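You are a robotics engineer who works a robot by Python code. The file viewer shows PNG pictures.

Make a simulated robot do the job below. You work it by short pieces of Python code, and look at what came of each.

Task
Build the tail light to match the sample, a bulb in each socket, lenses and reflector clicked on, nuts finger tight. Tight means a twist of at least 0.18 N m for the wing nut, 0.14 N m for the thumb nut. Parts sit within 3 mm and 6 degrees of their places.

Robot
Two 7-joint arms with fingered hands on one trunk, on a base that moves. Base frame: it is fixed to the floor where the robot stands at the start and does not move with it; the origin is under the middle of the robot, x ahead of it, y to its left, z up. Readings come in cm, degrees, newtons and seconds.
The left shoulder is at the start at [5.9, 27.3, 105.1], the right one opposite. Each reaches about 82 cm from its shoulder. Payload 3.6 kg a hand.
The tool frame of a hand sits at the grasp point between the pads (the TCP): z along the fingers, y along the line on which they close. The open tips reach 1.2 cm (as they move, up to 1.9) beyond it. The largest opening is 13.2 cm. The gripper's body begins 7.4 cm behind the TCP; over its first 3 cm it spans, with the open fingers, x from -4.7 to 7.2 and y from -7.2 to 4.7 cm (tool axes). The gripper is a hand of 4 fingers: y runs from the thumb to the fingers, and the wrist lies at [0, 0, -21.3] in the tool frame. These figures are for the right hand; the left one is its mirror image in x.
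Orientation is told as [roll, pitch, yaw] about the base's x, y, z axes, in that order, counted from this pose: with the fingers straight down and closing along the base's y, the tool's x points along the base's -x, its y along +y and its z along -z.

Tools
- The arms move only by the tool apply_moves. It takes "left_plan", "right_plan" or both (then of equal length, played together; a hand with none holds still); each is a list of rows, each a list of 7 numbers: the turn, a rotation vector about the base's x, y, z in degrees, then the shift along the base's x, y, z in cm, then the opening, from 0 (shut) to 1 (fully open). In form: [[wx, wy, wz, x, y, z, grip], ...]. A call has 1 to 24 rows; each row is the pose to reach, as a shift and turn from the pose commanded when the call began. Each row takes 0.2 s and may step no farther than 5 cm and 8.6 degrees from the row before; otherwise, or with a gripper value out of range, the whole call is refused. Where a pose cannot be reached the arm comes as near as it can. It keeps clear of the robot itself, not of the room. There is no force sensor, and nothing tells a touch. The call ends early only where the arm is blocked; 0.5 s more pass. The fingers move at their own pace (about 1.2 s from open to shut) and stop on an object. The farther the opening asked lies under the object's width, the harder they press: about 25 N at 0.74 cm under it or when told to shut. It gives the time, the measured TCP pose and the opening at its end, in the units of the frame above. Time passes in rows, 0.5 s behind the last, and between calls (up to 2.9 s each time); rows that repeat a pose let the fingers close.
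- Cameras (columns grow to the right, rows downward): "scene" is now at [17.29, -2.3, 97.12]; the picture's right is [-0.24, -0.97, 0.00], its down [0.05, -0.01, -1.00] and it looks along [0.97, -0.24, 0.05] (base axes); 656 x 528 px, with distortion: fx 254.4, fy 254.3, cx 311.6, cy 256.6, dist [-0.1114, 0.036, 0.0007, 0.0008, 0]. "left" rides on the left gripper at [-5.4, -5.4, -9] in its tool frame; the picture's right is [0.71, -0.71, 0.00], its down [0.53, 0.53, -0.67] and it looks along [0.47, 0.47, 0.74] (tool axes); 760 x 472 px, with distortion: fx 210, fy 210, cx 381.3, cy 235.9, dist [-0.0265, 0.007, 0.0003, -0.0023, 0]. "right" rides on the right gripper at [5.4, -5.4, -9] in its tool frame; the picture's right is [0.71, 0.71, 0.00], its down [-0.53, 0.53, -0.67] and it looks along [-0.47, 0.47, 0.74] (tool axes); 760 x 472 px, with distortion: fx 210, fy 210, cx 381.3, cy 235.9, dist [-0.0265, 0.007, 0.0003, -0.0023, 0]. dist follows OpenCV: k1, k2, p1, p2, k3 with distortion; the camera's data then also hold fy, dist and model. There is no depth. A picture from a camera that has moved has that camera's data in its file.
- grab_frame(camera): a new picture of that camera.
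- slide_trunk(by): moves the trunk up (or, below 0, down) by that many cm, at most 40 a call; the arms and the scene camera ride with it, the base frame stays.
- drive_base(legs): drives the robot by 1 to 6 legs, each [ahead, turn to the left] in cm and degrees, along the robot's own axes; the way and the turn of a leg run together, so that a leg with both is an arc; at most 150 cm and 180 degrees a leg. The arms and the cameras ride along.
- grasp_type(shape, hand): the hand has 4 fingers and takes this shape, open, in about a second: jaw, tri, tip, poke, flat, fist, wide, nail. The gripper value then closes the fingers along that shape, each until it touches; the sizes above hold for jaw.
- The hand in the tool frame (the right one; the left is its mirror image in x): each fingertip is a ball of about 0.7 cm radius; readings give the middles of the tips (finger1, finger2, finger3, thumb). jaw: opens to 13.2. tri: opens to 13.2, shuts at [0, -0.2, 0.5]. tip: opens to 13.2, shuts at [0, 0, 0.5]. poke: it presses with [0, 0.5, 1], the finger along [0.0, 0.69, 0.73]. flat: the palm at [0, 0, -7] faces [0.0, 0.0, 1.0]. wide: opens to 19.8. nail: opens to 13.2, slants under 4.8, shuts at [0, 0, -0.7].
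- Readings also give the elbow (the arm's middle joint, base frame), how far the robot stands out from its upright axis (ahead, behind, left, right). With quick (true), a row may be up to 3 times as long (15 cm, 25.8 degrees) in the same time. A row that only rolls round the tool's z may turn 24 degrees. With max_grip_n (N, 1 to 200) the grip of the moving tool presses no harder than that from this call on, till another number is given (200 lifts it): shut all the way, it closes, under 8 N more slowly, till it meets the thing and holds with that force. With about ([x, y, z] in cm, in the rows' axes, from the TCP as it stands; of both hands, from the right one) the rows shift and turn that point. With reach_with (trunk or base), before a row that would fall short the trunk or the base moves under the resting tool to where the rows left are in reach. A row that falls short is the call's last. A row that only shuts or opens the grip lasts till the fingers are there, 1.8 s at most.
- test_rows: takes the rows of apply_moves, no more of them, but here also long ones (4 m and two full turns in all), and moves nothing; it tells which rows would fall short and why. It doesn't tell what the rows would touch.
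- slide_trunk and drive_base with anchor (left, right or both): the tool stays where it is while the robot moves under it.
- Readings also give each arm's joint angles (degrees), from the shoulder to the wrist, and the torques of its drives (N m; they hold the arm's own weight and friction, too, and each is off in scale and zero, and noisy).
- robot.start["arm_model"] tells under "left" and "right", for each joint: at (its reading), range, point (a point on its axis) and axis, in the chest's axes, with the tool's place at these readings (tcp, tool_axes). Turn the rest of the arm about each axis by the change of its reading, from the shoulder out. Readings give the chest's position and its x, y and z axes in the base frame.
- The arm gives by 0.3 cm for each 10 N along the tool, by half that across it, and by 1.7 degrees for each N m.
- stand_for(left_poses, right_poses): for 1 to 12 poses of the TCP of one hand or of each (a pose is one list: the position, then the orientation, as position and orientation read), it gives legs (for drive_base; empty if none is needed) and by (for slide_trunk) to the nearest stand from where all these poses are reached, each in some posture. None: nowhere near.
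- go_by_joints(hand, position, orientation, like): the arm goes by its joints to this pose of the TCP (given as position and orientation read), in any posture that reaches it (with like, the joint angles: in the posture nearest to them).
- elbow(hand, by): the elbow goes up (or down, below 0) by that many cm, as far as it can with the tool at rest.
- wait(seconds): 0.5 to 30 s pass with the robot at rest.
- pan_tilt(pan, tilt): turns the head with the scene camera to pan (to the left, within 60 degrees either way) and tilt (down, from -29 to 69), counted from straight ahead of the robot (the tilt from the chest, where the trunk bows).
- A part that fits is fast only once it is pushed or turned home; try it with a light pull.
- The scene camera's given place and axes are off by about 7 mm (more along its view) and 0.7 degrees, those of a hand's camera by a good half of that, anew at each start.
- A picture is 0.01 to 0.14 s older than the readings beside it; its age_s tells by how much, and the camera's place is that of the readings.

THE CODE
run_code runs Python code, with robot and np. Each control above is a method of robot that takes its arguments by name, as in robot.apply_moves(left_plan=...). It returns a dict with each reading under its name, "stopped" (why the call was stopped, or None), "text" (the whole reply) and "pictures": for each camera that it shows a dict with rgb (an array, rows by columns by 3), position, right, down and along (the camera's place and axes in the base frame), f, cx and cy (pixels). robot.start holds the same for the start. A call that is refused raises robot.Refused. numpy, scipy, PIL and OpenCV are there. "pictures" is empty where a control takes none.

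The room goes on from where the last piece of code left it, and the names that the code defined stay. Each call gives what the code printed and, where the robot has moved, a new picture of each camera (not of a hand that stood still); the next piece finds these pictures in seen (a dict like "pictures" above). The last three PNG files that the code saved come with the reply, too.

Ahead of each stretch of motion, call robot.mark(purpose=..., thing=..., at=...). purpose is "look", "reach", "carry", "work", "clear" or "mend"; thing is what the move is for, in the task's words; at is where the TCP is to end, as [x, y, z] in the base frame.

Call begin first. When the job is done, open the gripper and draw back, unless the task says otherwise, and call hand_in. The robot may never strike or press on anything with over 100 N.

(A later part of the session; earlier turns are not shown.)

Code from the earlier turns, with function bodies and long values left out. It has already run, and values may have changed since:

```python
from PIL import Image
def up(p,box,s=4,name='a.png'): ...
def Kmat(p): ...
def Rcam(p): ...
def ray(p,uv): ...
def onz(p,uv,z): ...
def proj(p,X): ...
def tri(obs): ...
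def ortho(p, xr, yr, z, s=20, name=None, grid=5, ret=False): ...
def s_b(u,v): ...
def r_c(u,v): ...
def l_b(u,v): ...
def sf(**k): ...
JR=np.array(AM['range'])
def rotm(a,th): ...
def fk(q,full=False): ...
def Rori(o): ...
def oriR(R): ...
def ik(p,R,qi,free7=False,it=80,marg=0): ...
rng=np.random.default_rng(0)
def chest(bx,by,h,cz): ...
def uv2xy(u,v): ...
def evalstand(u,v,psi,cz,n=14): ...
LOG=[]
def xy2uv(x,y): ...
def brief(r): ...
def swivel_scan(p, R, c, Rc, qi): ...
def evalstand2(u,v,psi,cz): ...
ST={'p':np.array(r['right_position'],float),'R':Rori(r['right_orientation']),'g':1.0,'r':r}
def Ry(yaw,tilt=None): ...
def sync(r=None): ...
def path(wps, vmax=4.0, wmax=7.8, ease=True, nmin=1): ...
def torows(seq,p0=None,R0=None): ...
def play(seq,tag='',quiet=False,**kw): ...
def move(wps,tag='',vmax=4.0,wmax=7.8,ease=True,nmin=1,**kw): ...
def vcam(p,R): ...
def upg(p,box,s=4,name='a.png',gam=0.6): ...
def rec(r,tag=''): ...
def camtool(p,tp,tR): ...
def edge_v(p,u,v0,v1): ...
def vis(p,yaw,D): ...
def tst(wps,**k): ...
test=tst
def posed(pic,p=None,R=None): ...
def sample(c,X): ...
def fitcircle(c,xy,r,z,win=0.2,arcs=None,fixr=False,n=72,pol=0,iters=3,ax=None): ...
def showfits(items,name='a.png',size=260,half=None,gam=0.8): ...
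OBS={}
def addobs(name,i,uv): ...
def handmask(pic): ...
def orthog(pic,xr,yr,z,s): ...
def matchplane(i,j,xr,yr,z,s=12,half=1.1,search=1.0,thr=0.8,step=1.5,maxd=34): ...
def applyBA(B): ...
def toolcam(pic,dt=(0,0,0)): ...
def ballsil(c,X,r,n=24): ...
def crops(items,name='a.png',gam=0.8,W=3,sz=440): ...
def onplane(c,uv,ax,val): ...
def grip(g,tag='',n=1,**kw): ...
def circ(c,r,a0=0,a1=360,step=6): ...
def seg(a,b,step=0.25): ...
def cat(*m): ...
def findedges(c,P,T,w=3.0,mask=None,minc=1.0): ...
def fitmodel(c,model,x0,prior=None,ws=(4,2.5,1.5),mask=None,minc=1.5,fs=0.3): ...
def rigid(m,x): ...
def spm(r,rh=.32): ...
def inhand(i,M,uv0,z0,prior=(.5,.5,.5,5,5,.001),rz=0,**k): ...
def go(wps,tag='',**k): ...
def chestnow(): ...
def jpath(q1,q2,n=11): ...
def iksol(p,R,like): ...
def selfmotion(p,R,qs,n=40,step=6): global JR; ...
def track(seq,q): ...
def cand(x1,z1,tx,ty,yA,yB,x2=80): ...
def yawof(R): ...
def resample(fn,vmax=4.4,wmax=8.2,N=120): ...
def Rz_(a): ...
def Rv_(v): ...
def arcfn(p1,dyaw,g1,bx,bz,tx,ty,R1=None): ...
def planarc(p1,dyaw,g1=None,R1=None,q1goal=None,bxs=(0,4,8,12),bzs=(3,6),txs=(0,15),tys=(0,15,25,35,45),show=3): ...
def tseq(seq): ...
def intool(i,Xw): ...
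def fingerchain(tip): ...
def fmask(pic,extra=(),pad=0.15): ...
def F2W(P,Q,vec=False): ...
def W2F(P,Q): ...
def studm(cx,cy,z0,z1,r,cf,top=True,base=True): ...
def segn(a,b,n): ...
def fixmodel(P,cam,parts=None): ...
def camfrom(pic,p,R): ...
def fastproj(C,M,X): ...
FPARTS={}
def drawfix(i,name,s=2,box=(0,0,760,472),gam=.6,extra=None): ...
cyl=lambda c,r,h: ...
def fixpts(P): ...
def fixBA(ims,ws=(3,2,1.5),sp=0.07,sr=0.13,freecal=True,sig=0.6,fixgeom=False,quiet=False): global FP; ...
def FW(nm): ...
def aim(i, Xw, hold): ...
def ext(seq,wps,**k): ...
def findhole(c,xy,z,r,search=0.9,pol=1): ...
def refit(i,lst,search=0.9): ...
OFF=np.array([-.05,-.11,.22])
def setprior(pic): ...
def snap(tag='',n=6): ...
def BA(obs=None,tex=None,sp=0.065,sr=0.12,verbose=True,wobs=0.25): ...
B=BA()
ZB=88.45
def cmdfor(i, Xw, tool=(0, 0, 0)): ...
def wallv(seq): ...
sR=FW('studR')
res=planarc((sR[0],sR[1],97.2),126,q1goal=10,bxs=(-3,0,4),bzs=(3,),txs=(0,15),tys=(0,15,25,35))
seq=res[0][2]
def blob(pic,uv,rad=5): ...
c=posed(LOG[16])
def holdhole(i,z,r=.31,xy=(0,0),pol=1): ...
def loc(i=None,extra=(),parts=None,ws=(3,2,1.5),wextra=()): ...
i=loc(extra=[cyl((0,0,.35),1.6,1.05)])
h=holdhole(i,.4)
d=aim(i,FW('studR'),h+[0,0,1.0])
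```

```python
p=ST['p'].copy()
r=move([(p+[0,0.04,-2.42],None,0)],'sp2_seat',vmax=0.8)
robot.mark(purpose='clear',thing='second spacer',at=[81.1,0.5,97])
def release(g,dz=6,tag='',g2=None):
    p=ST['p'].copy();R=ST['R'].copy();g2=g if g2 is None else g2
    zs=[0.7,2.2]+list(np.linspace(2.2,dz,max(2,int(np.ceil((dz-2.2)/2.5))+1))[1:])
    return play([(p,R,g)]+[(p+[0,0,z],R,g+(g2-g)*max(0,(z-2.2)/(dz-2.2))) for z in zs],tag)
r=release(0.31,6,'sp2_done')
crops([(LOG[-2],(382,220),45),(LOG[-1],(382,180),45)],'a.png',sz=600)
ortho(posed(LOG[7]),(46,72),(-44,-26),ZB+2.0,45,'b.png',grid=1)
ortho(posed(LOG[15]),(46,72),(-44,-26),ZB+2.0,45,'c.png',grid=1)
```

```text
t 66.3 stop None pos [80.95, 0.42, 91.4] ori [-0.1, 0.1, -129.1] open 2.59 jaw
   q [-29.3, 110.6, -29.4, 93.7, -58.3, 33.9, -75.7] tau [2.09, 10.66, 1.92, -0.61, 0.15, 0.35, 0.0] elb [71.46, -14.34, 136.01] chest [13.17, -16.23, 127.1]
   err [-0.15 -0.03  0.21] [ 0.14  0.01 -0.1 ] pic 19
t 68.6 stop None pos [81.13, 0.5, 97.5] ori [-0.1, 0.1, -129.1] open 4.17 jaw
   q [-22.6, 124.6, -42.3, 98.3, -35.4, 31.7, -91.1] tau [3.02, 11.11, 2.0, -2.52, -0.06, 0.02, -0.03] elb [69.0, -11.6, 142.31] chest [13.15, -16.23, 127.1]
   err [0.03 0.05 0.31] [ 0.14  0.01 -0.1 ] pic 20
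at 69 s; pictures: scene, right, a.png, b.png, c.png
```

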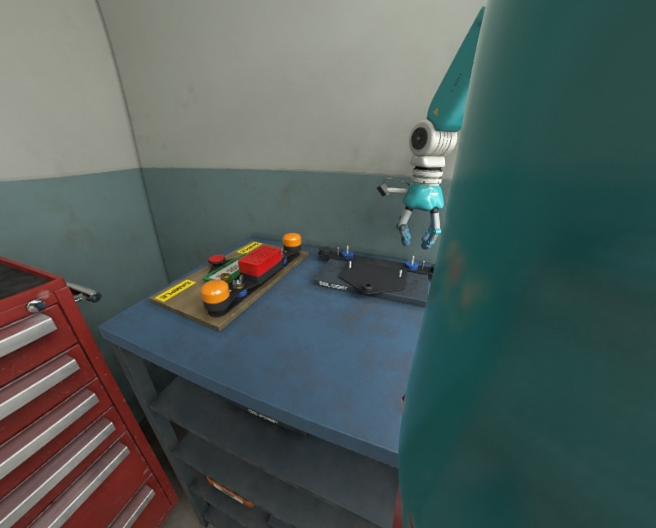

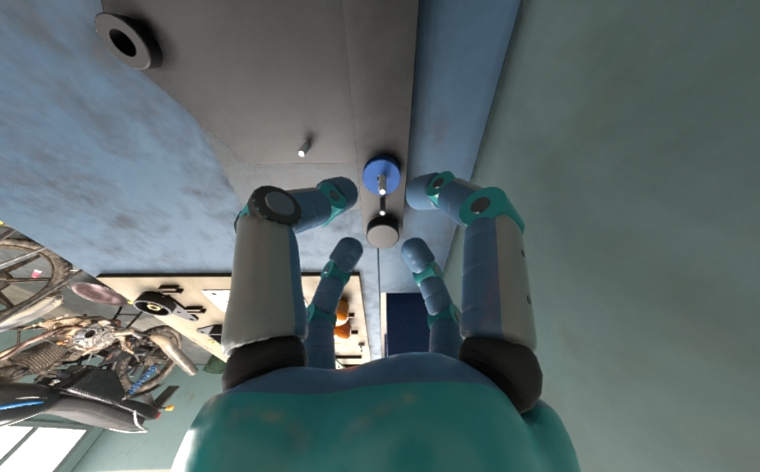

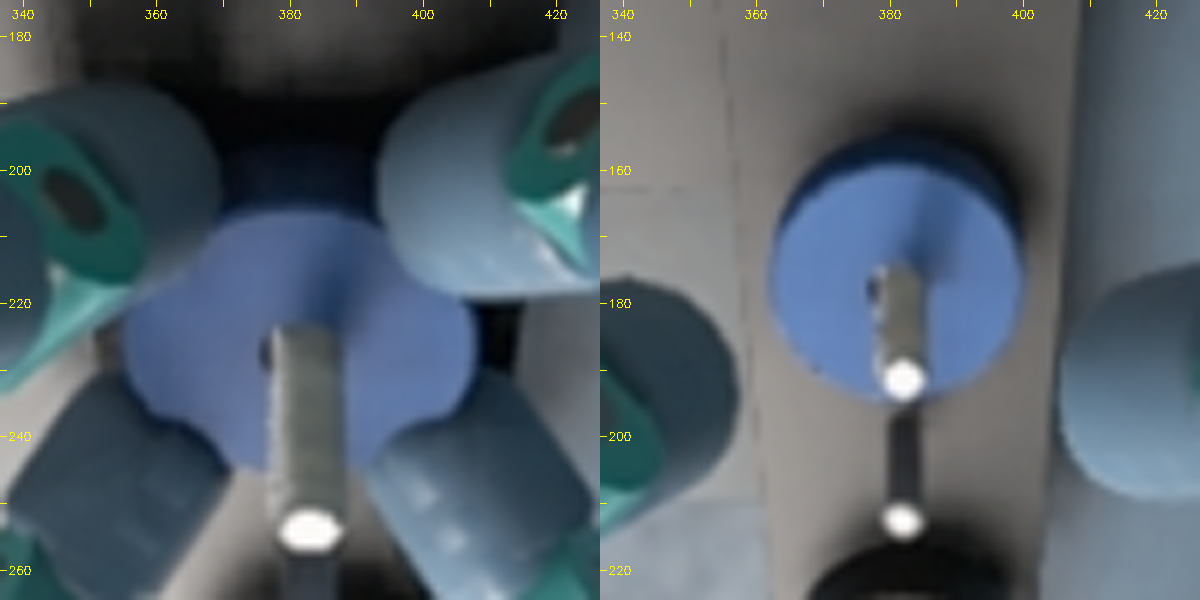

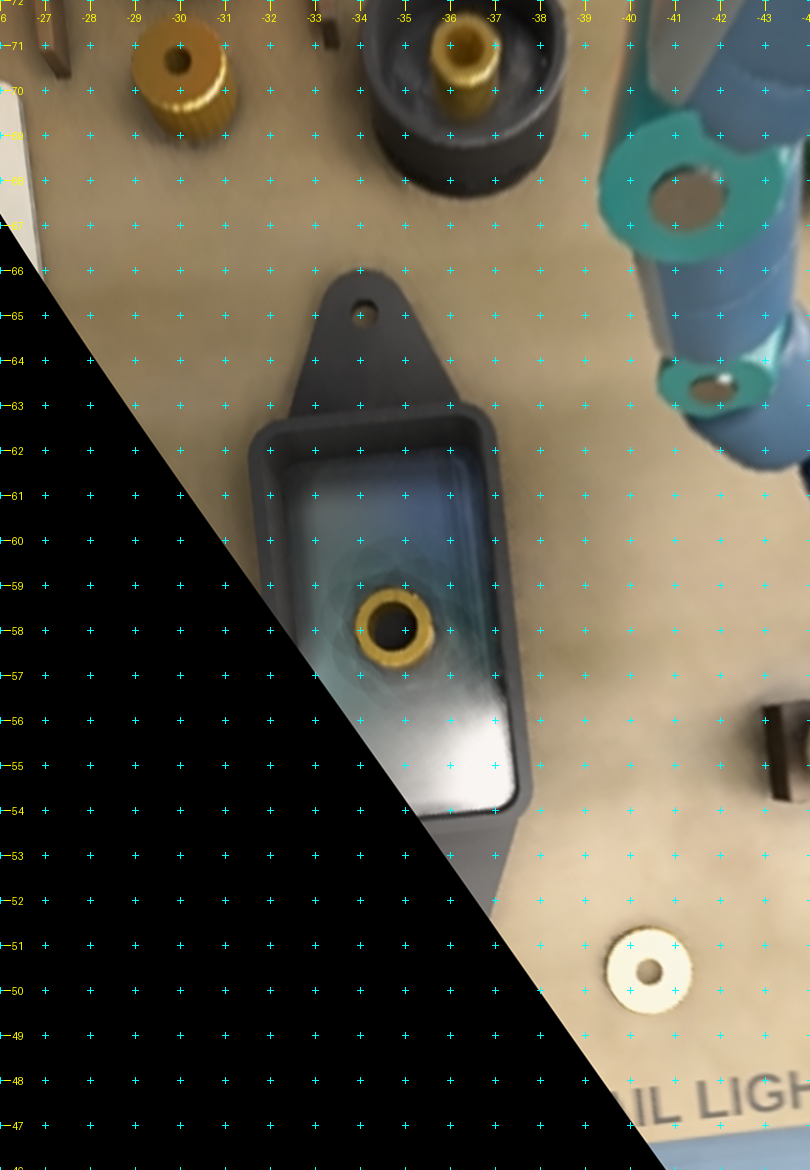

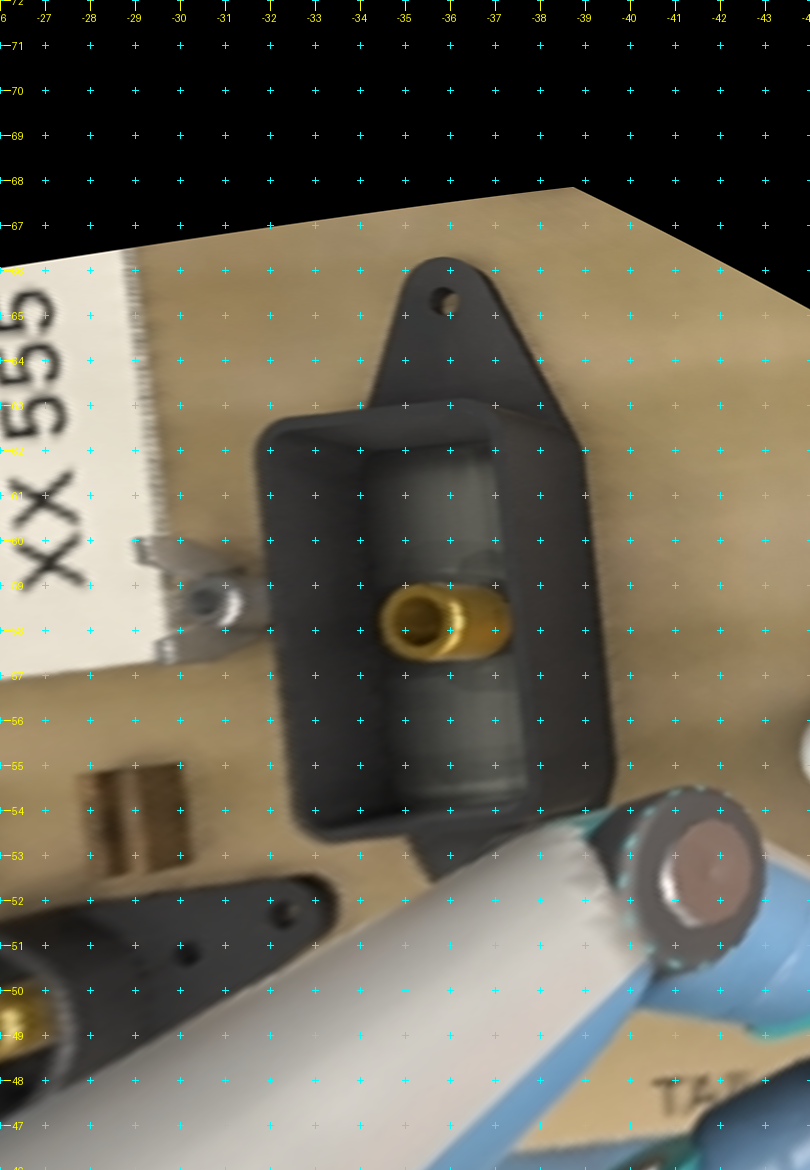

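```python
for nm in('studR','pinR','shR'):
    uv=blob(LOG[20],proj(posed(LOG[20]),FW(nm)));addobs(nm,20,uv)
addobs('studR',19,blob(LOG[19],(383,254),6.5))
def reachscan(p,yaw,dz,back=0,n=25):
    c,Rc=chestnow();h=np.radians(88.3);c=c+[-back*np.cos(h),-back*np.sin(h),dz];sol=[]
    for i in range(n):
        qi=rng.uniform([-60,40,-140,80,-120,10,0],[120,140,0,130,120,100,1])
        q,e=ik(Rc.T@(np.array(p)-c),Rc.T@Ry(yaw),qi,True)
        if e<.05 and q[5]>0 and q[2]<60: sol.append(np.r_[q,np.minimum(q[:6]-JR[:6,0],JR[:6,1]-q[:6]).min()])
    if not sol: return None
    sol=np.array(sol);b=sol[sol[:,7].argmax()];b[6]=(b[6]+180)%360-180;return np.round(b)
for dz,back in((0,0),(6,0),(12,0),(12,15),(6,25),(12,30)):
    print('dz',dz,'back',back)
    for nm,p in(('plate',(64.7,-23,89.5)),('plate_hi',(64.7,-23,97)),('plate_over',(66,-15,89)),('wing1',(58.7,-29,90)),('wing1_hi',(58.7,-29,97)),('indA',(49.3,-24.5,90)),('indA_hi',(49.3,-24.5,97)),('hous_hi',(58,-35,97))):
        print('   ',nm,reachscan(p,0,dz,back,14))
```

```text
dz 0 back 0
    plate [-54. 117. -53. 132. 132.  26. -46.  12.]
    plate_hi [-55. 135. -65. 140. 106.  35. -19.   4.]
    plate_over [  50.  120. -135.  131. -153.   17. -125.   11.]
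    wing1 [   7.  107. -131.  137.  126.   41.  -56.    7.]
    wing1_hi [  20.  131. -144.  144.  115.   24.  -58.    0.]
    indA None
    indA_hi None
    hous_hi [  -5.  114. -137.  138.  101.   48.  -45.    6.]
dz 6 back 0
    plate [-38. 103. -62. 124. 153.  22. -71.  11.]
    plate_hi [-51. 121. -58. 134. 127.  27. -40.  10.]
    plate_over [ -32.  104.  -53.  123. -164.   19. -107.    0.]
    wing1 [  10.   94. -131.  129.  132.   45.  -54.   15.]
    wing1_hi [  12.  110. -136.  138.  124.   40.  -56.    6.]
    indA [  16.   79. -132.  142.  150.   66.  -66.    2.]
    indA_hi None
    hous_hi [  -3.  101. -134.  132.  113.   52.  -48.   12.]
dz 12 back 0
    plate [  -1.   93. -103.  114.  146.   25.  -61.   18.]
    plate_hi [   8.  107. -113.  126.  141.   24.  -59.   18.]
    plate_over [ -49.   79.  -23.  112. -137.   31. -152.   17.]
    wing1 [   1.   85. -117.  119.  138.   43.  -55.   25.]
    wing1_hi [-48.  98. -65. 131. 142.  35. -70.  13.]
    indA [-18.  77. -88. 131. 161.  54. -86.   3.]
    indA_hi [  24.   76. -144.  143.  148.   70.  -60.    1.]
    hous_hi [ -11.   92. -119.  125.  122.   49.  -50.   19.]
dz 12 back 15
    plate [ -28.   85.  -38.  113. -133.   35. -144.   31.]
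    plate_hi [  23.  107.  -99.  126. -143.   23. -122.   18.]
    plate_over [ -22.   73.  -24.  104. -122.   52. -163.   40.]
    wing1 [ -52.   66.  -15.  123. -146.   48. -152.   14.]
    wing1_hi [ -54.   19.   24.  135. -143.   88.  162.    9.]
    indA [ -31.   64.  -37.  131. -158.   65. -132.    6.]
    indA_hi [ -48.   41.   -7.  144. -154.   85. -159.    0.]
    hous_hi [ -66.   15.   25.  135. -141.   79.  155.    0.]
dz 6 back 25
    plate [  50.   97. -113.  116. -119.   28. -136.   28.]
    plate_hi [  20.  110.  -71.  125. -105.   37. -149.   19.]
    plate_over [  34.   90.  -83.  103. -102.   40. -154.   41.]
    wing1 [ -28.   89.  -30.  129. -133.   49. -135.   15.]
    wing1_hi [ -43.  114.  -17.  138. -130.   34. -120.    6.]
    indA [  -2.   77.  -49.  135. -138.   69. -121.    9.]
    indA_hi None
    hous_hi [ -64.   62.   18.  143. -128.   70. -160.    1.]
dz 12 back 30
    plate [  -8.   70.  -30.   99. -119.   58. -162.   45.]
    plate_hi [ -11.   83.  -26.  110. -111.   59. -158.   34.]
    plate_over [  25.   73.  -66.   84. -103.   48. -163.   60.]
    wing1 [ -10.   78.  -43.  115. -131.   52. -141.   29.]
    wing1_hi [ -29.   68.   -7.  125. -127.   73. -154.   19.]
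    indA [  27.   72.  -81.  119. -137.   55. -114.   25.]
    indA_hi [  -7.   63.  -29.  130. -134.   84. -136.   14.]
    hous_hi [ -43.   74.   -7.  131. -132.   62. -148.   13.]
at 69 s; pictures: none, as the robot has not moved
```

```python
def resync(r):
    ST['r']=r;ST['p']=np.array(r['right_position'],float)-OFF;ST['R']=Rori(r['right_orientation'])
robot.mark(purpose='reach',thing='number plate',at=[64.7,-23,89.5])
R_keep=ST['R'].copy();p_keep=ST['p'].copy()
r=robot.slide_trunk(by=12,anchor='right');brief(r);print(r['text'])
ST['r']=r;print(np.array(r['right_position'])-OFF-p_keep)
pic=snap('after_trunk')
i=loc(wextra=[cyl(FW('studR')-[0,0,3.1],1.7,1.1)],ws=(5,3,2,1.5));print(LOG[i]['ep']-LOG[i]['cp0'],LOG[20]['cp']-LOG[20]['cp0'])
```

```text
t 70.9 stop None pos [81.09, 0.39, 97.38] ori [-0.1, 0.0, -129.0] open 4.17 jaw
   q [-22.9, 94.3, -26.8, 87.2, -78.9, 42.0, -67.7] tau [1.38, 13.11, 3.99, -0.47, 0.1, -0.16, -0.02] elb [72.85, -17.7, 139.9] chest [13.24, -16.35, 138.84]
time_s: 70.9
left_position: [14.64, 25.44, 150.44]
left_orientation: [0.0, 0.1, 88.4]
left_opening: 13.18
left_shape: jaw
left_fingertips: [[-7.28, -0.04, 0.48], [0.01, 7.33, 0.48], [7.33, -0.03, 0.52], [-0.01, -7.22, 0.51]]
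left_joint angles: [120.9, 22.3, -61.4, 55.9, -68.6, 115.5, -21.5]
left_joint torques: [12.4, 6.23, 3.23, -2.08, 0.03, -0.01, -0.11]
left_elbow: [-8.26, 14.11, 158.44]
right_position: [81.09, 0.39, 97.38]
right_orientation: [-0.1, 0.0, -129.0]
right_opening: 4.17
right_shape: jaw
right_fingertips: [[2.72, -0.01, 0.54], [-0.01, 2.64, 0.44], [-2.67, -0.05, 0.51], [0.0, -2.72, 0.48]]
right_joint angles: [-22.9, 94.3, -26.8, 87.2, -78.9, 42.0, -67.7]
right_joint torques: [1.38, 13.11, 3.99, -0.47, 0.1, -0.16, -0.02]
right_elbow: [72.85, -17.7, 139.9]
trunk travel left (down, up): [-66.9, 0.7]
robot x, y, heading: [13.54, -16.48, 88.3]
stands out: [49.9, 26.1, 34.2, 72.7]
chest position: [13.24, -16.35, 138.84]
chest axes: [[0.0279, 0.9996, -0.0002], [-0.9996, 0.0279, 0.0002], [0.0002, 0.0002, 1.0]]
head pan, tilt: [-60.0, 25.1]
[ 0.04  0.05 -0.03]
 pic 21 after_trunk [-0.    0.   -0.04  0.04  0.04  0.03] sd [0.02 0.02 0.02] 135 mad 0.28
[-0.    0.05 -0.06] [0.04 0.06 0.04]
at 71 s; pictures: scene, left
```

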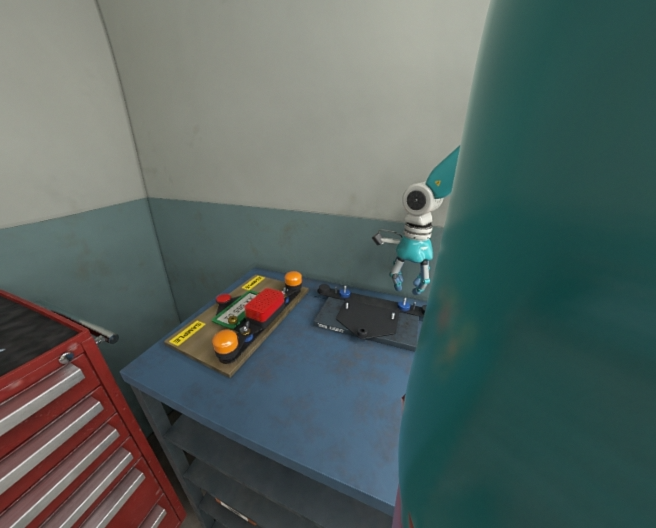

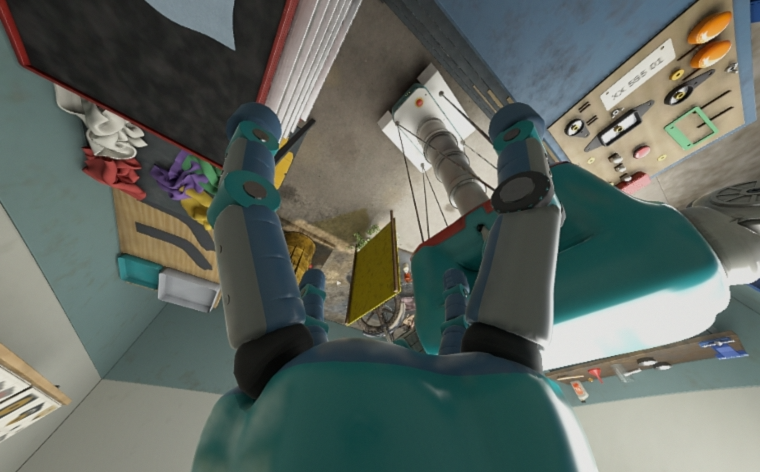

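```python
refit(15,[('sockH',B['X']['sockH'],.58),('earF',B['X']['earF'],.34),('th2',B['X']['th2'],.33)],.4)
B=BA(verbose=False)
for i in B['P']:
    if i in(3,4,5,6,7,13,15): LOG[i]['ep']=B['P'][i];LOG[i]['eR']=B['Rs'][i]
a=np.array(ortho(posed(LOG[3]),(54,76),(-32,-14),ZB+.15,36,grid=1));b=np.array(ortho(posed(LOG[15]),(54,76),(-32,-14),ZB+.15,36,grid=1))
Image.fromarray(np.hstack([a,b])).save('a.png')
w=[((66,-20,98),Ry(195),.32),((64.7,-23,96),Ry(187),.32),((64.7,-23,89.6),Ry(187),.32)]
print(np.round(track(path(w),r['right_joint angles'])));test(w)
```

```text
15 sockH [ 58.21 -34.72  89.98] d [ 0.04 -0.04  0.  ] 0.576 0.005
15 earF [ 66.18 -33.84  88.76] d [0.08 0.   0.  ] 0.336 0.011
15 th2 [ 51.87 -56.23  89.61] d [ 0.05 -0.08  0.  ] 0.318 0.005
cam t [ 5.44 -5.45 -8.73] +- [0.03 0.03 0.01] rot [ 0.37  0.17 -0.04] +- [0.08 0.1  0.07] table 87.7 cost 23.5 310
[[ -27.   97.  -27.   91.  -79.   38.  -62.    0.   73.  -18.  141.]
 [ -35.  102.  -28.   99.  -79.   28.  -52.    0.   72.  -17.  144.]
 [ -42.  108.  -30.  106.  -84.   17.  -39.    0.   72.  -16.  146.]
 [ -47.  111.  -32.  113. -106.    9.  -10.    0.   72.  -15.  147.]
 [ -41.  112.  -45.  119. -160.    8.   48.    0.   71.  -15.  148.]
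 [  57.  114. -147.  123. -164.   11.   47.    1.   71.  -18.  148.]
 [  53.  115. -147.  125. -164.   12.   51.    2.   71.  -18.  149.]
 [ -66.   97.  -25.  122. -164.   20.   57.    2.   72.  -23.  144.]
 [ -64.   85.  -25.  117. -164.   21.   47.    0.   70.  -28.  141.]
 [ -58.   83.  -30.  114. -163.   21.   45.    0.   70.  -29.  139.]]
TEST 10 right hand would fall short: row 6, 7, 8, 9, 10 (row 6: joint 3, 5 at its end (1 is at the shoulder); short by 1.7 cm and 2.0 degrees; another posture of the arm reaches the last pose; with reach_with the robot looks for a place from which the rows are in reach)
at 71 s; pictures: scene, a.png
```

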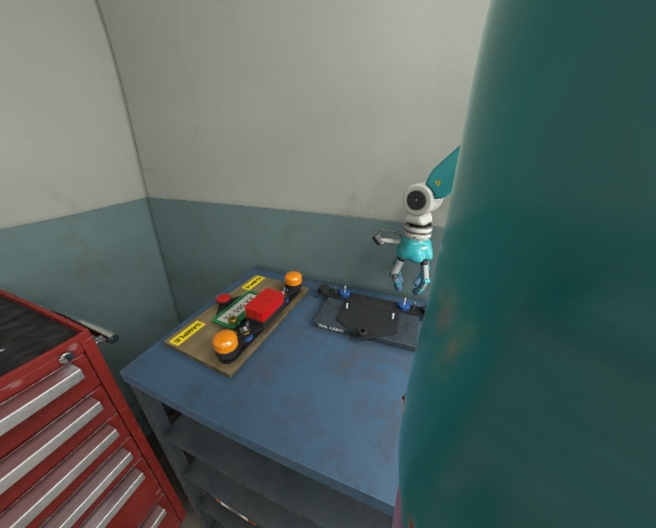

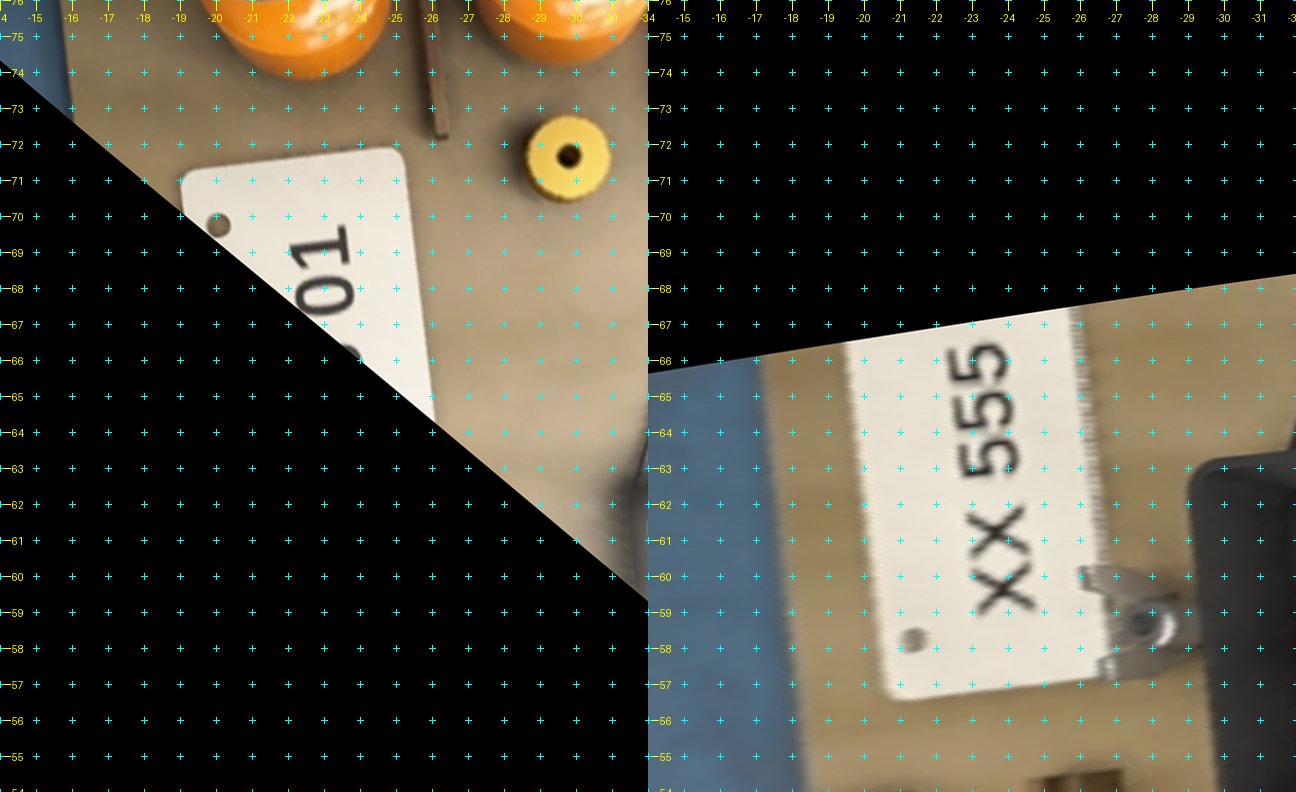

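```python
PLC=np.array([64.23,-22.86])
def jpath(q1,q2,n=9):
    c,Rc=chestnow();o=[]
    for t in np.linspace(0,1,n):
        p,R,ax,pt=fk(np.array(q1)*(1-t)+np.array(q2)*t,True);o.append(np.r_[Rc@p+c,np.degrees(np.arccos(np.clip(-(Rc@R)[2,2],-1,1))),yawof(Rc@R),xy2uv(*(Rc@pt[5]+c)[:2])[1]])
    return np.array(o)
q,e=iksol((*PLC,97),Ry(186.6),[-25,105,-60,122,-10,-20,-120]);print(q,e)
print(jpath(ST['r']['right_joint angles'],q))
print(np.round(selfmotion((*PLC,90),Ry(186.6),q)[::3]))
```

```text
[-41.05 106.8  -60.69 127.62 -29.39 -23.11 -74.52] 0.0010553985987465132
[[  81.14    0.36   97.5     0.18 -129.05   42.25]
 [  77.54   -1.16   95.98    4.95 -130.77   39.99]
 [  74.23   -3.14   94.91    8.95 -134.04   37.66]
 [  71.34   -5.5    94.28   11.75 -138.7    35.27]
 [  68.97   -8.2    94.02   13.03 -144.55   32.84]
 [  67.12  -11.27   94.13   12.59 -151.35   30.37]
 [  65.78  -14.72   94.62   10.27 -158.74   27.88]
 [  64.86  -18.59   95.53    6.06 -166.27   25.39]
 [  64.23  -22.86   97.      0.16 -173.4    22.92]]
[[ -65.   75.  -18.  115.   30.  -26. -154.   69.  -32.  138.]
 [ -57.   84.  -32.  115.   13.  -22. -129.   71.  -28.  139.]
 [ -44.   90.  -50.  116.   -4.  -21. -106.   72.  -24.  139.]
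 [ -27.   94.  -71.  116.  -18.  -22.  -88.   72.  -21.  139.]
 [  -7.   94.  -95.  117.  -29.  -25.  -74.   73.  -18.  138.]
 [  13.   92. -120.  116.  -38.  -29.  -62.   73.  -15.  138.]
 [  32.   86. -144.  115.  -45.  -35.  -47.   72.  -10.  136.]]
at 71 s; pictures: none, as the robot has not moved
```

```python
def gojoints(p,R,like,tag=''):
    r=robot.go_by_joints(hand='right',position=[float(v) for v in np.array(p)+OFF],orientation=[float(v) for v in oriR(R)],like=[float(v) for v in like])
    ST['p']=np.array(p,float);ST['R']=R.copy();rec(r,tag);brief(r);print('   err',np.array(r['right_position'])-ST['p'],'pic',len(LOG)-1);return r
def shape(s,tag=''):
    r=robot.grasp_type(shape=s,hand='right');ST['g']=1.0;rec(r,tag);brief(r);print(r['right_fingertips'],'pic',len(LOG)-1);return r
q,e=iksol((*PLC,98),Ry(186.6),[-30,107,-70,128,-30,-23,-72])
r=gojoints((*PLC,98),Ry(186.6),q)
r=shape('nail','nail_open')
```

```text
t 73.1 stop None pos [64.36, -23.01, 98.21] ori [0.2, 0.0, -173.6] open 4.17 jaw
   q [-34.5, 109.0, -69.1, 129.2, -34.3, -23.7, -69.6] tau [-1.76, 9.71, -1.04, 1.75, -0.08, -0.07, 0.01] elb [72.11, -17.2, 147.1] chest [13.16, -16.33, 139.25]
   err [ 0.13 -0.15  0.21] pic 21
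t 74.0 stop None pos [64.31, -22.99, 98.23] ori [0.1, -0.1, -173.5] open 12.87 nail
   q [-34.5, 109.0, -69.1, 129.2, -34.3, -23.7, -69.6] tau [-1.43, 9.41, -1.14, 1.31, 0.0, -0.08, -0.02] elb [72.11, -17.2, 147.1] chest [13.16, -16.32, 139.25]
[[9.23, 0.0, -0.67], [0.08, 7.11, 0.62], [-9.2, 0.04, -0.64], [0.0, -7.18, 0.6]] pic 22
at 74 s; pictures: scene, right
```

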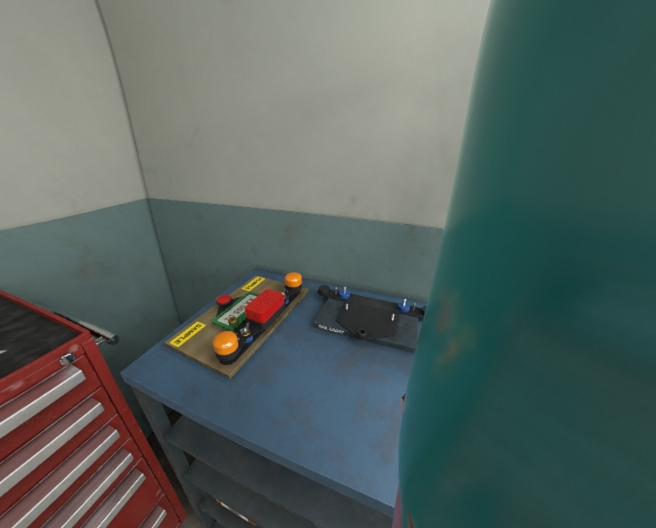

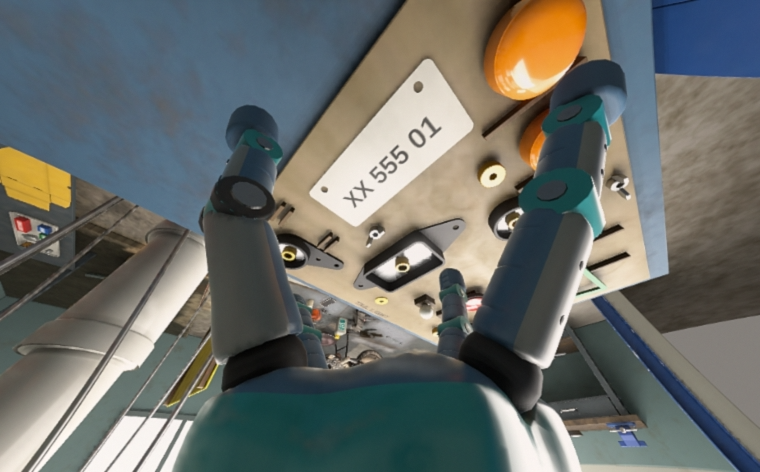

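```python
X=B['X']
it=refit(22,[('th1',X['th1'],.33),('earF',X['earF'],.34),('sockH',X['sockH'],.58),('plateB',(69.75,-20.05,ZB+.15),.33),('plateA',(58.2,-21.4,ZB+.15),.33),('w1',X['w1'],.33)],.5)
it+=refit(15,[('plateA',(58.2,-21.4,ZB+.15),.33)],.4)
showfits(it,'b.png')
B=BA(verbose=False);X=B['X']
for i in B['P']:
    if i in(3,4,5,6,7,13,15,22): LOG[i]['ep']=B['P'][i];LOG[i]['eR']=B['Rs'][i]
print({k:v for k,v in X.items() if k in('plateA','plateB','w1','w2','earF')},LOG[22]['ep']-LOG[22]['cp0'])
ortho(posed(LOG[22]),(44,82),(-42,-12),ZB+.15,34,'a.png',grid=2)
crops([(LOG[22],(430,75),30),(LOG[22],(322,192),22),(LOG[22],(252,130),36),(LOG[22],(452,285),25),(LOG[22],(590,95),50),(LOG[22],(375,237),18)],'c.png')
```

```text
22 th1 [ 71.52 -29.61  89.68] d [0.1 0.  0. ] 0.31 0.01
22 earF [ 66.22 -33.83  88.76] d [0.1 0.  0. ] 0.333 0.005
22 sockH [ 58.25 -34.68  89.96] d [ 0.08 -0.01  0.  ] 0.532 0.012
22 plateB [ 69.84 -20.14  88.6 ] d [ 0.09 -0.09  0.  ] 0.339 0.005
22 plateA [ 58.27 -21.51  88.6 ] d [ 0.07 -0.11  0.  ] 0.328 0.004
22 w1 [ 49.8  -41.04  88.6 ] d [-0.02 -0.12  0.  ] 0.266 0.011
15 plateA [ 58.22 -21.36  88.6 ] d [0.02 0.04 0.  ] 0.343 0.016
cam t [ 5.43 -5.43 -8.73] +- [0.03 0.02 0.01] rot [ 0.32  0.14 -0.06] +- [0.07 0.09 0.07] table 87.7 cost 25.1 332
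{'earF': array([ 66.14, -33.84,  88.72]), 'plateB': array([ 69.76, -20.11,  88.72]), 'w2': array([ 67.22, -57.83,  88.57]), 'w1': array([ 49.82, -40.93,  88.6 ]), 'plateA': array([ 58.24, -21.49,  88.66])} [-0.03 -0.02  0.01]
at 74 s; pictures: b.png, a.png, c.png
```

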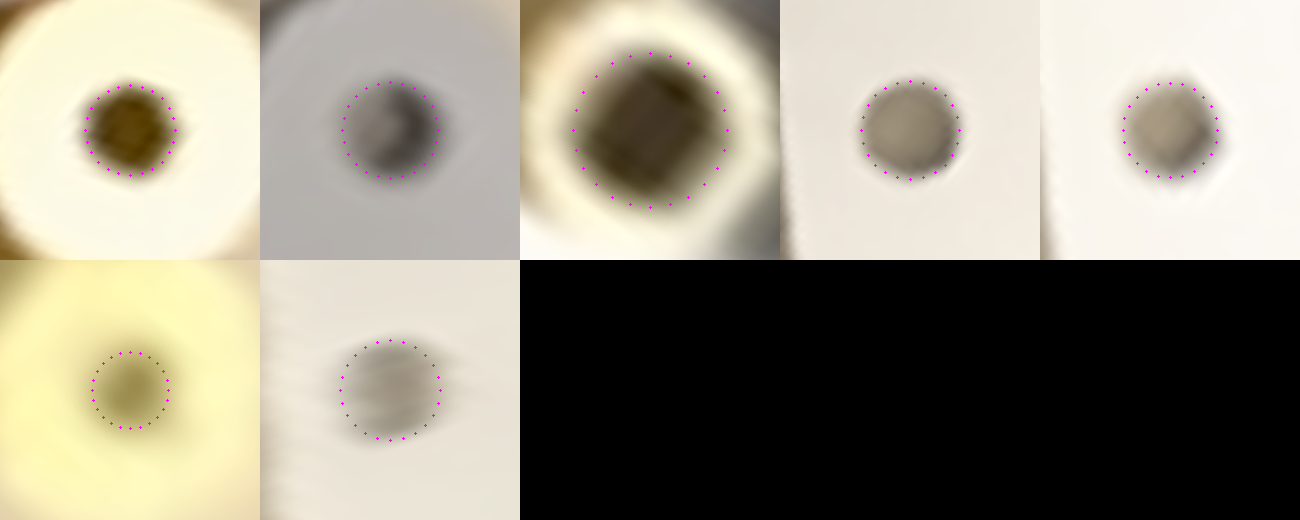

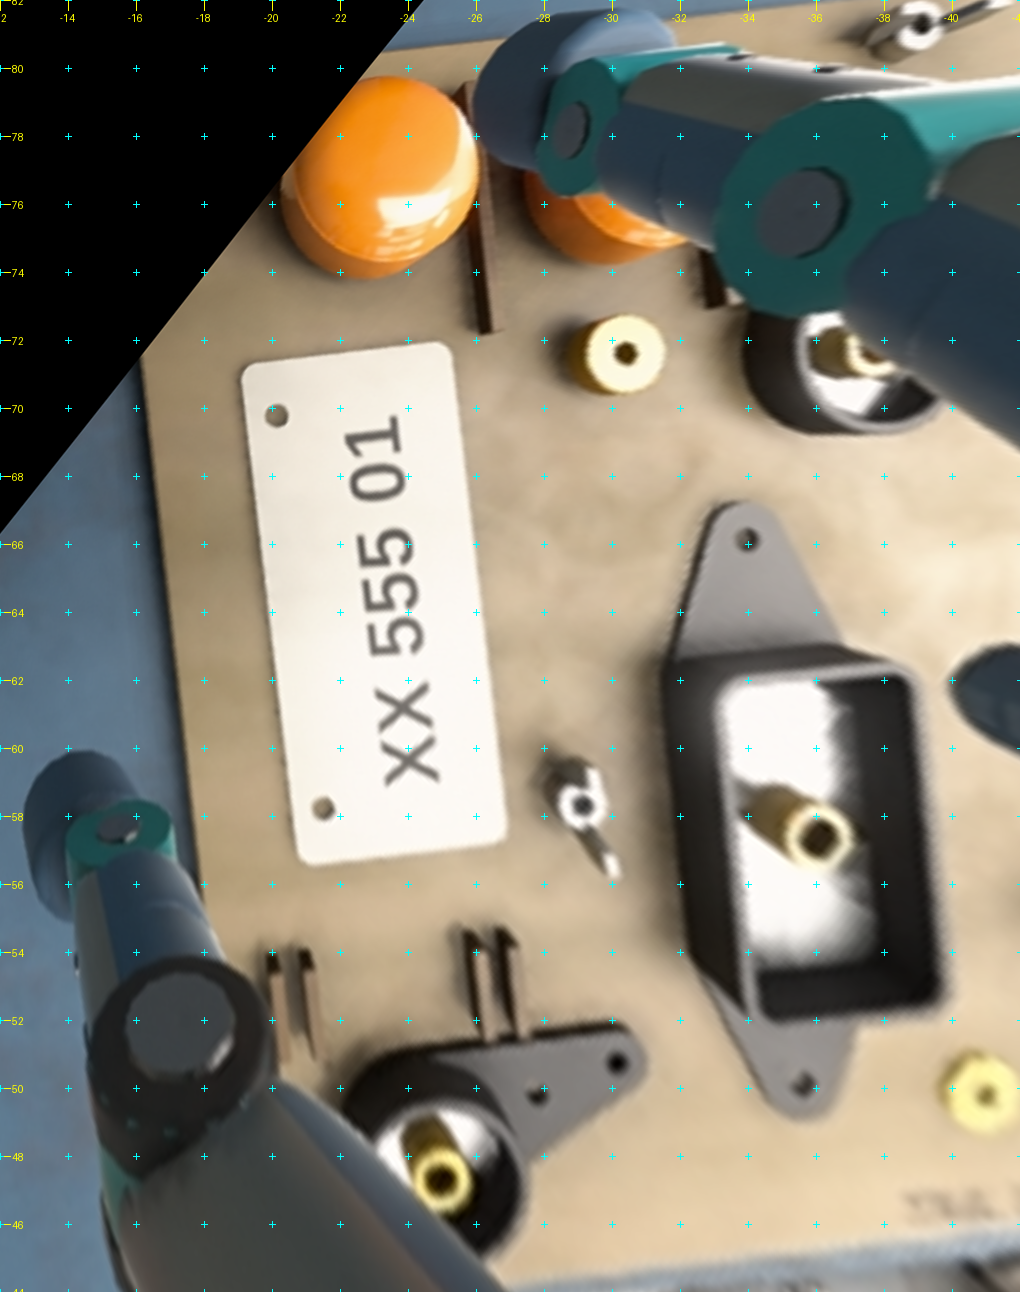

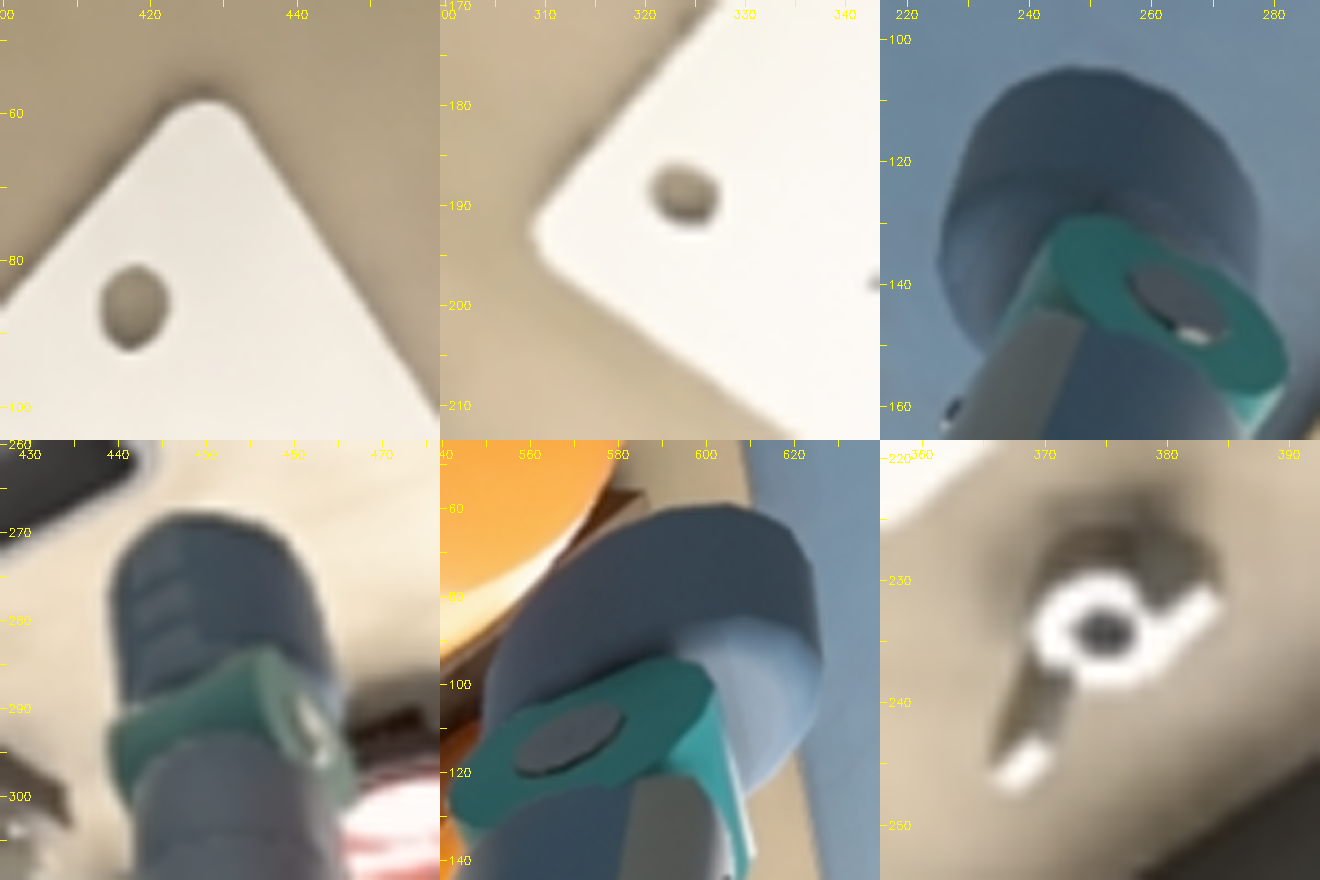

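```python
ua=np.array([np.cos(np.radians(6.7)),np.sin(np.radians(6.7))])
PLC=np.array([64.25,-22.93]);G=PLC-1.5*ua
pg=cmdfor(22,[*G,92.0])
r=go([(pg,Ry(186.7),0.57)],'plate_hover',vmax=1.5)
print(r['right_fingertips'])
upg(LOG[-1],(150,20,680,360),2,'a.png',0.9)
```

```text
t 75.7 stop None pos [62.7, -23.14, 92.2] ori [0.1, -0.1, -173.5] open 8.37 nail
   q [-28.6, 96.2, -71.4, 121.9, -20.5, -25.7, -86.0] tau [-2.69, 10.61, -0.52, 1.71, -0.07, -0.02, 0.01] elb [72.28, -20.04, 140.82] chest [13.16, -16.32, 139.25]
   err [-0.09 -0.05  0.21] [-0.11  0.09 -0.2 ] pic 23
[[9.67, 0.0, -0.99], [0.03, 4.62, 0.53], [-9.4, 0.01, -0.69], [0.02, -4.75, 0.53]]
at 76 s; pictures: scene, right, a.png
```

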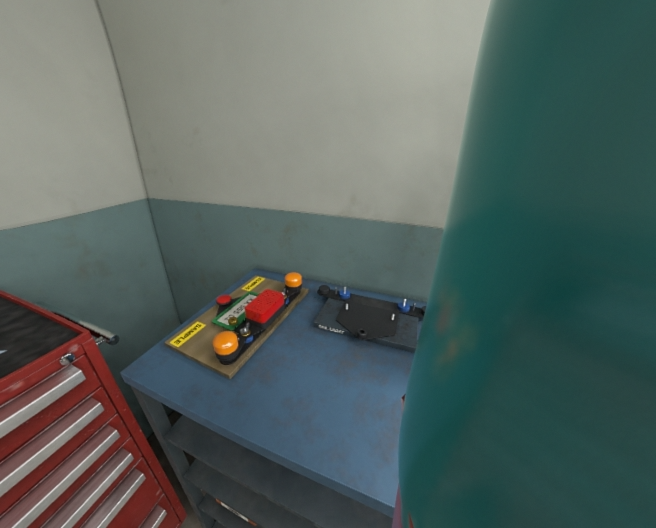

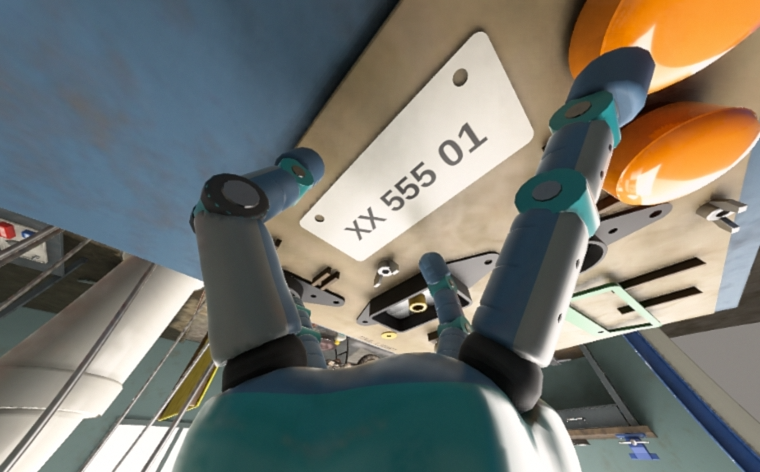

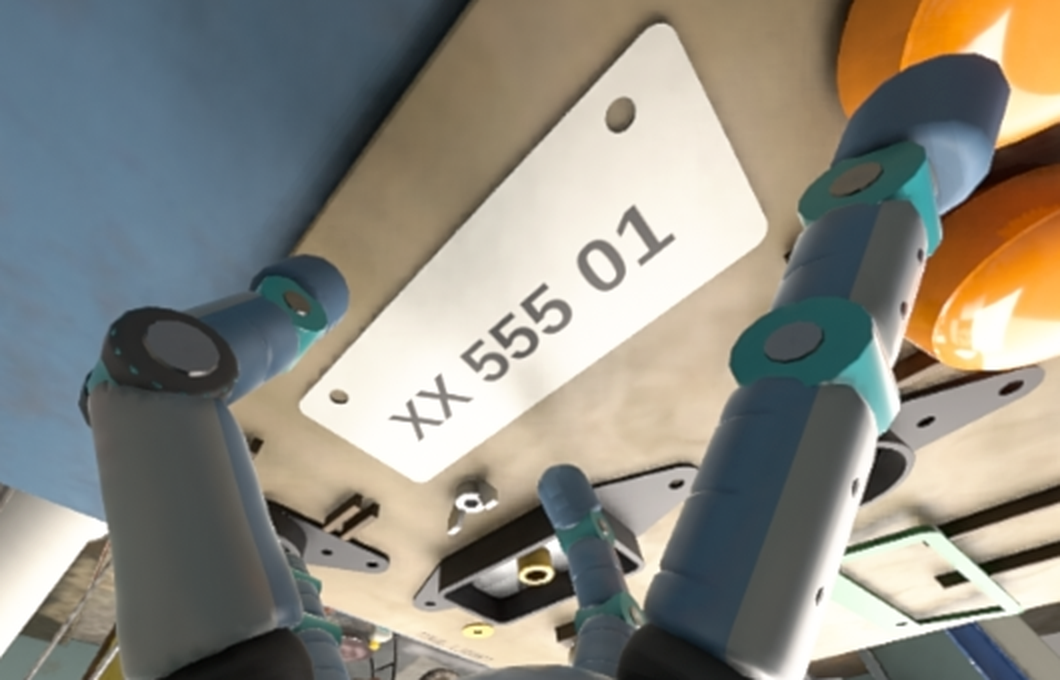

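```python
c=toolcam(LOG[23])
print('thumb dist',onplane(c,(297.7,171.5),0,.69),'mid',onplane(c,(240,191),0,.9))
print('f2 dist',onplane(c,(449.5,283),0,.69))
print('open thumb dist',onplane(toolcam(LOG[22]),(264,142.5),0,.69))
print('jaw r=2.78 thumb',onplane(toolcam(LOG[5]),(332.4,192.6),0,.69),'jaw r=5.96',onplane(toolcam(LOG[4]),(273.5,153),0,.69))
crops([(LOG[23],(302,167),28),(LOG[23],(440,275),28),(LOG[23],(322,216),25)],'a.png')
it=refit(23,[('plateB',X['plateB'],.33),('plateA',X['plateA'],.33),('earF',X['earF'],.34),('sockH',X['sockH'],.58)],.4)
B=BA(verbose=False);X=B['X']
for i in (22,23): LOG[i]['ep']=B['P'][i];LOG[i]['eR']=B['Rs'][i]
print(X['plateA'],X['plateB'],LOG[23]['ep']-LOG[23]['cp0'],intool(23,X['plateA']),intool(23,X['plateB']))
```

```text
thumb dist [ 0.69 -5.18 -1.17] mid [ 0.9  -6.07 -3.94]
f2 dist [ 0.69  5.37 -1.04]
open thumb dist [ 0.69 -6.6  -0.95]
jaw r=2.78 thumb [ 0.69 -3.62 -0.87] jaw r=5.96 [ 0.69 -6.17 -1.13]
23 plateB [ 69.77 -20.11  88.72] d [ 0.01 -0.01  0.  ] 0.341 0.003
23 plateA [ 58.28 -21.5   88.66] d [ 0.03 -0.02  0.  ] 0.331 0.002
23 earF [ 66.16 -33.88  88.72] d [ 0.02 -0.04  0.  ] 0.318 0.007
23 sockH [ 58.2  -34.73  89.94] d [ 0.02 -0.05  0.  ] 0.54 0.011
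cam t [ 5.42 -5.43 -8.73] +- [0.03 0.02 0.01] rot [ 0.32  0.13 -0.06] +- [0.07 0.09 0.07] table 87.69 cost 25.5 346
[ 58.24 -21.49  88.66] [ 69.76 -20.11  88.71] [-0.07  0.03  0.01] [-4.27 -2.07  3.35] [ 7.33 -2.13  3.29]
at 76 s; pictures: a.png
```

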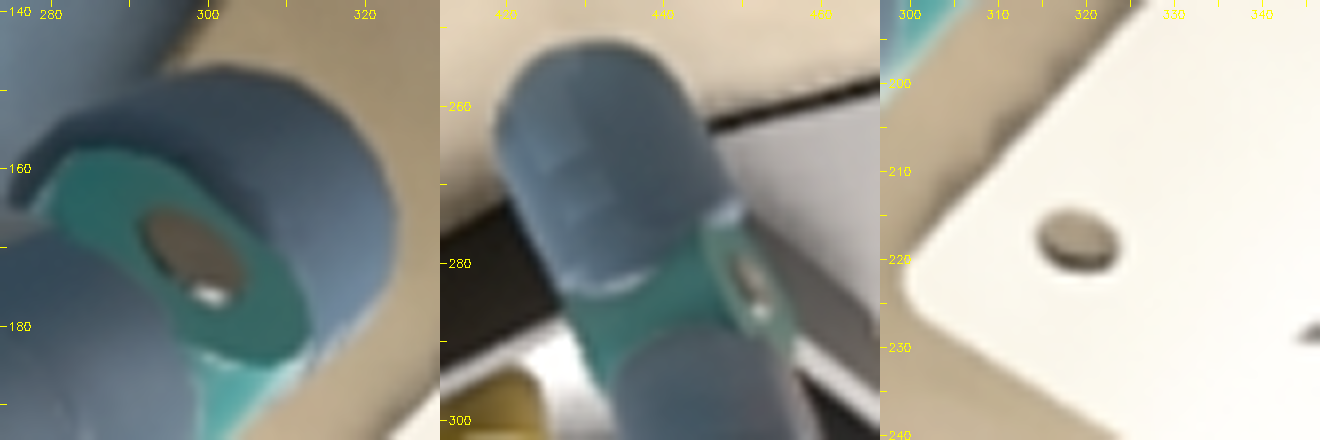

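```python
pg=cmdfor(23,[*G,ZB+1.3])
r=go([(pg,None,0.52)],'plate_down',vmax=0.8)
print(r['right_fingertips'])
upg(LOG[-1],(150,20,680,360),2,'a.png',0.9)
```

```text
t 76.9 stop None pos [62.85, -23.27, 90.0] ori [0.1, -0.1, -173.5] open 6.89 nail
   q [-26.6, 92.1, -72.4, 117.5, -18.7, -24.9, -88.4] tau [-2.0, 10.34, -1.08, 1.84, 0.09, -0.07, -0.08] elb [72.21, -21.09, 138.63] chest [13.16, -16.33, 139.25]
   err [ 0.02 -0.14  0.26] [-0.11  0.09 -0.2 ] pic 24
[[9.26, 0.02, -0.66], [-0.03, 4.14, 0.37], [-9.25, 0.0, -0.65], [0.01, -4.13, 0.46]]
at 77 s; pictures: scene, right, a.png
```

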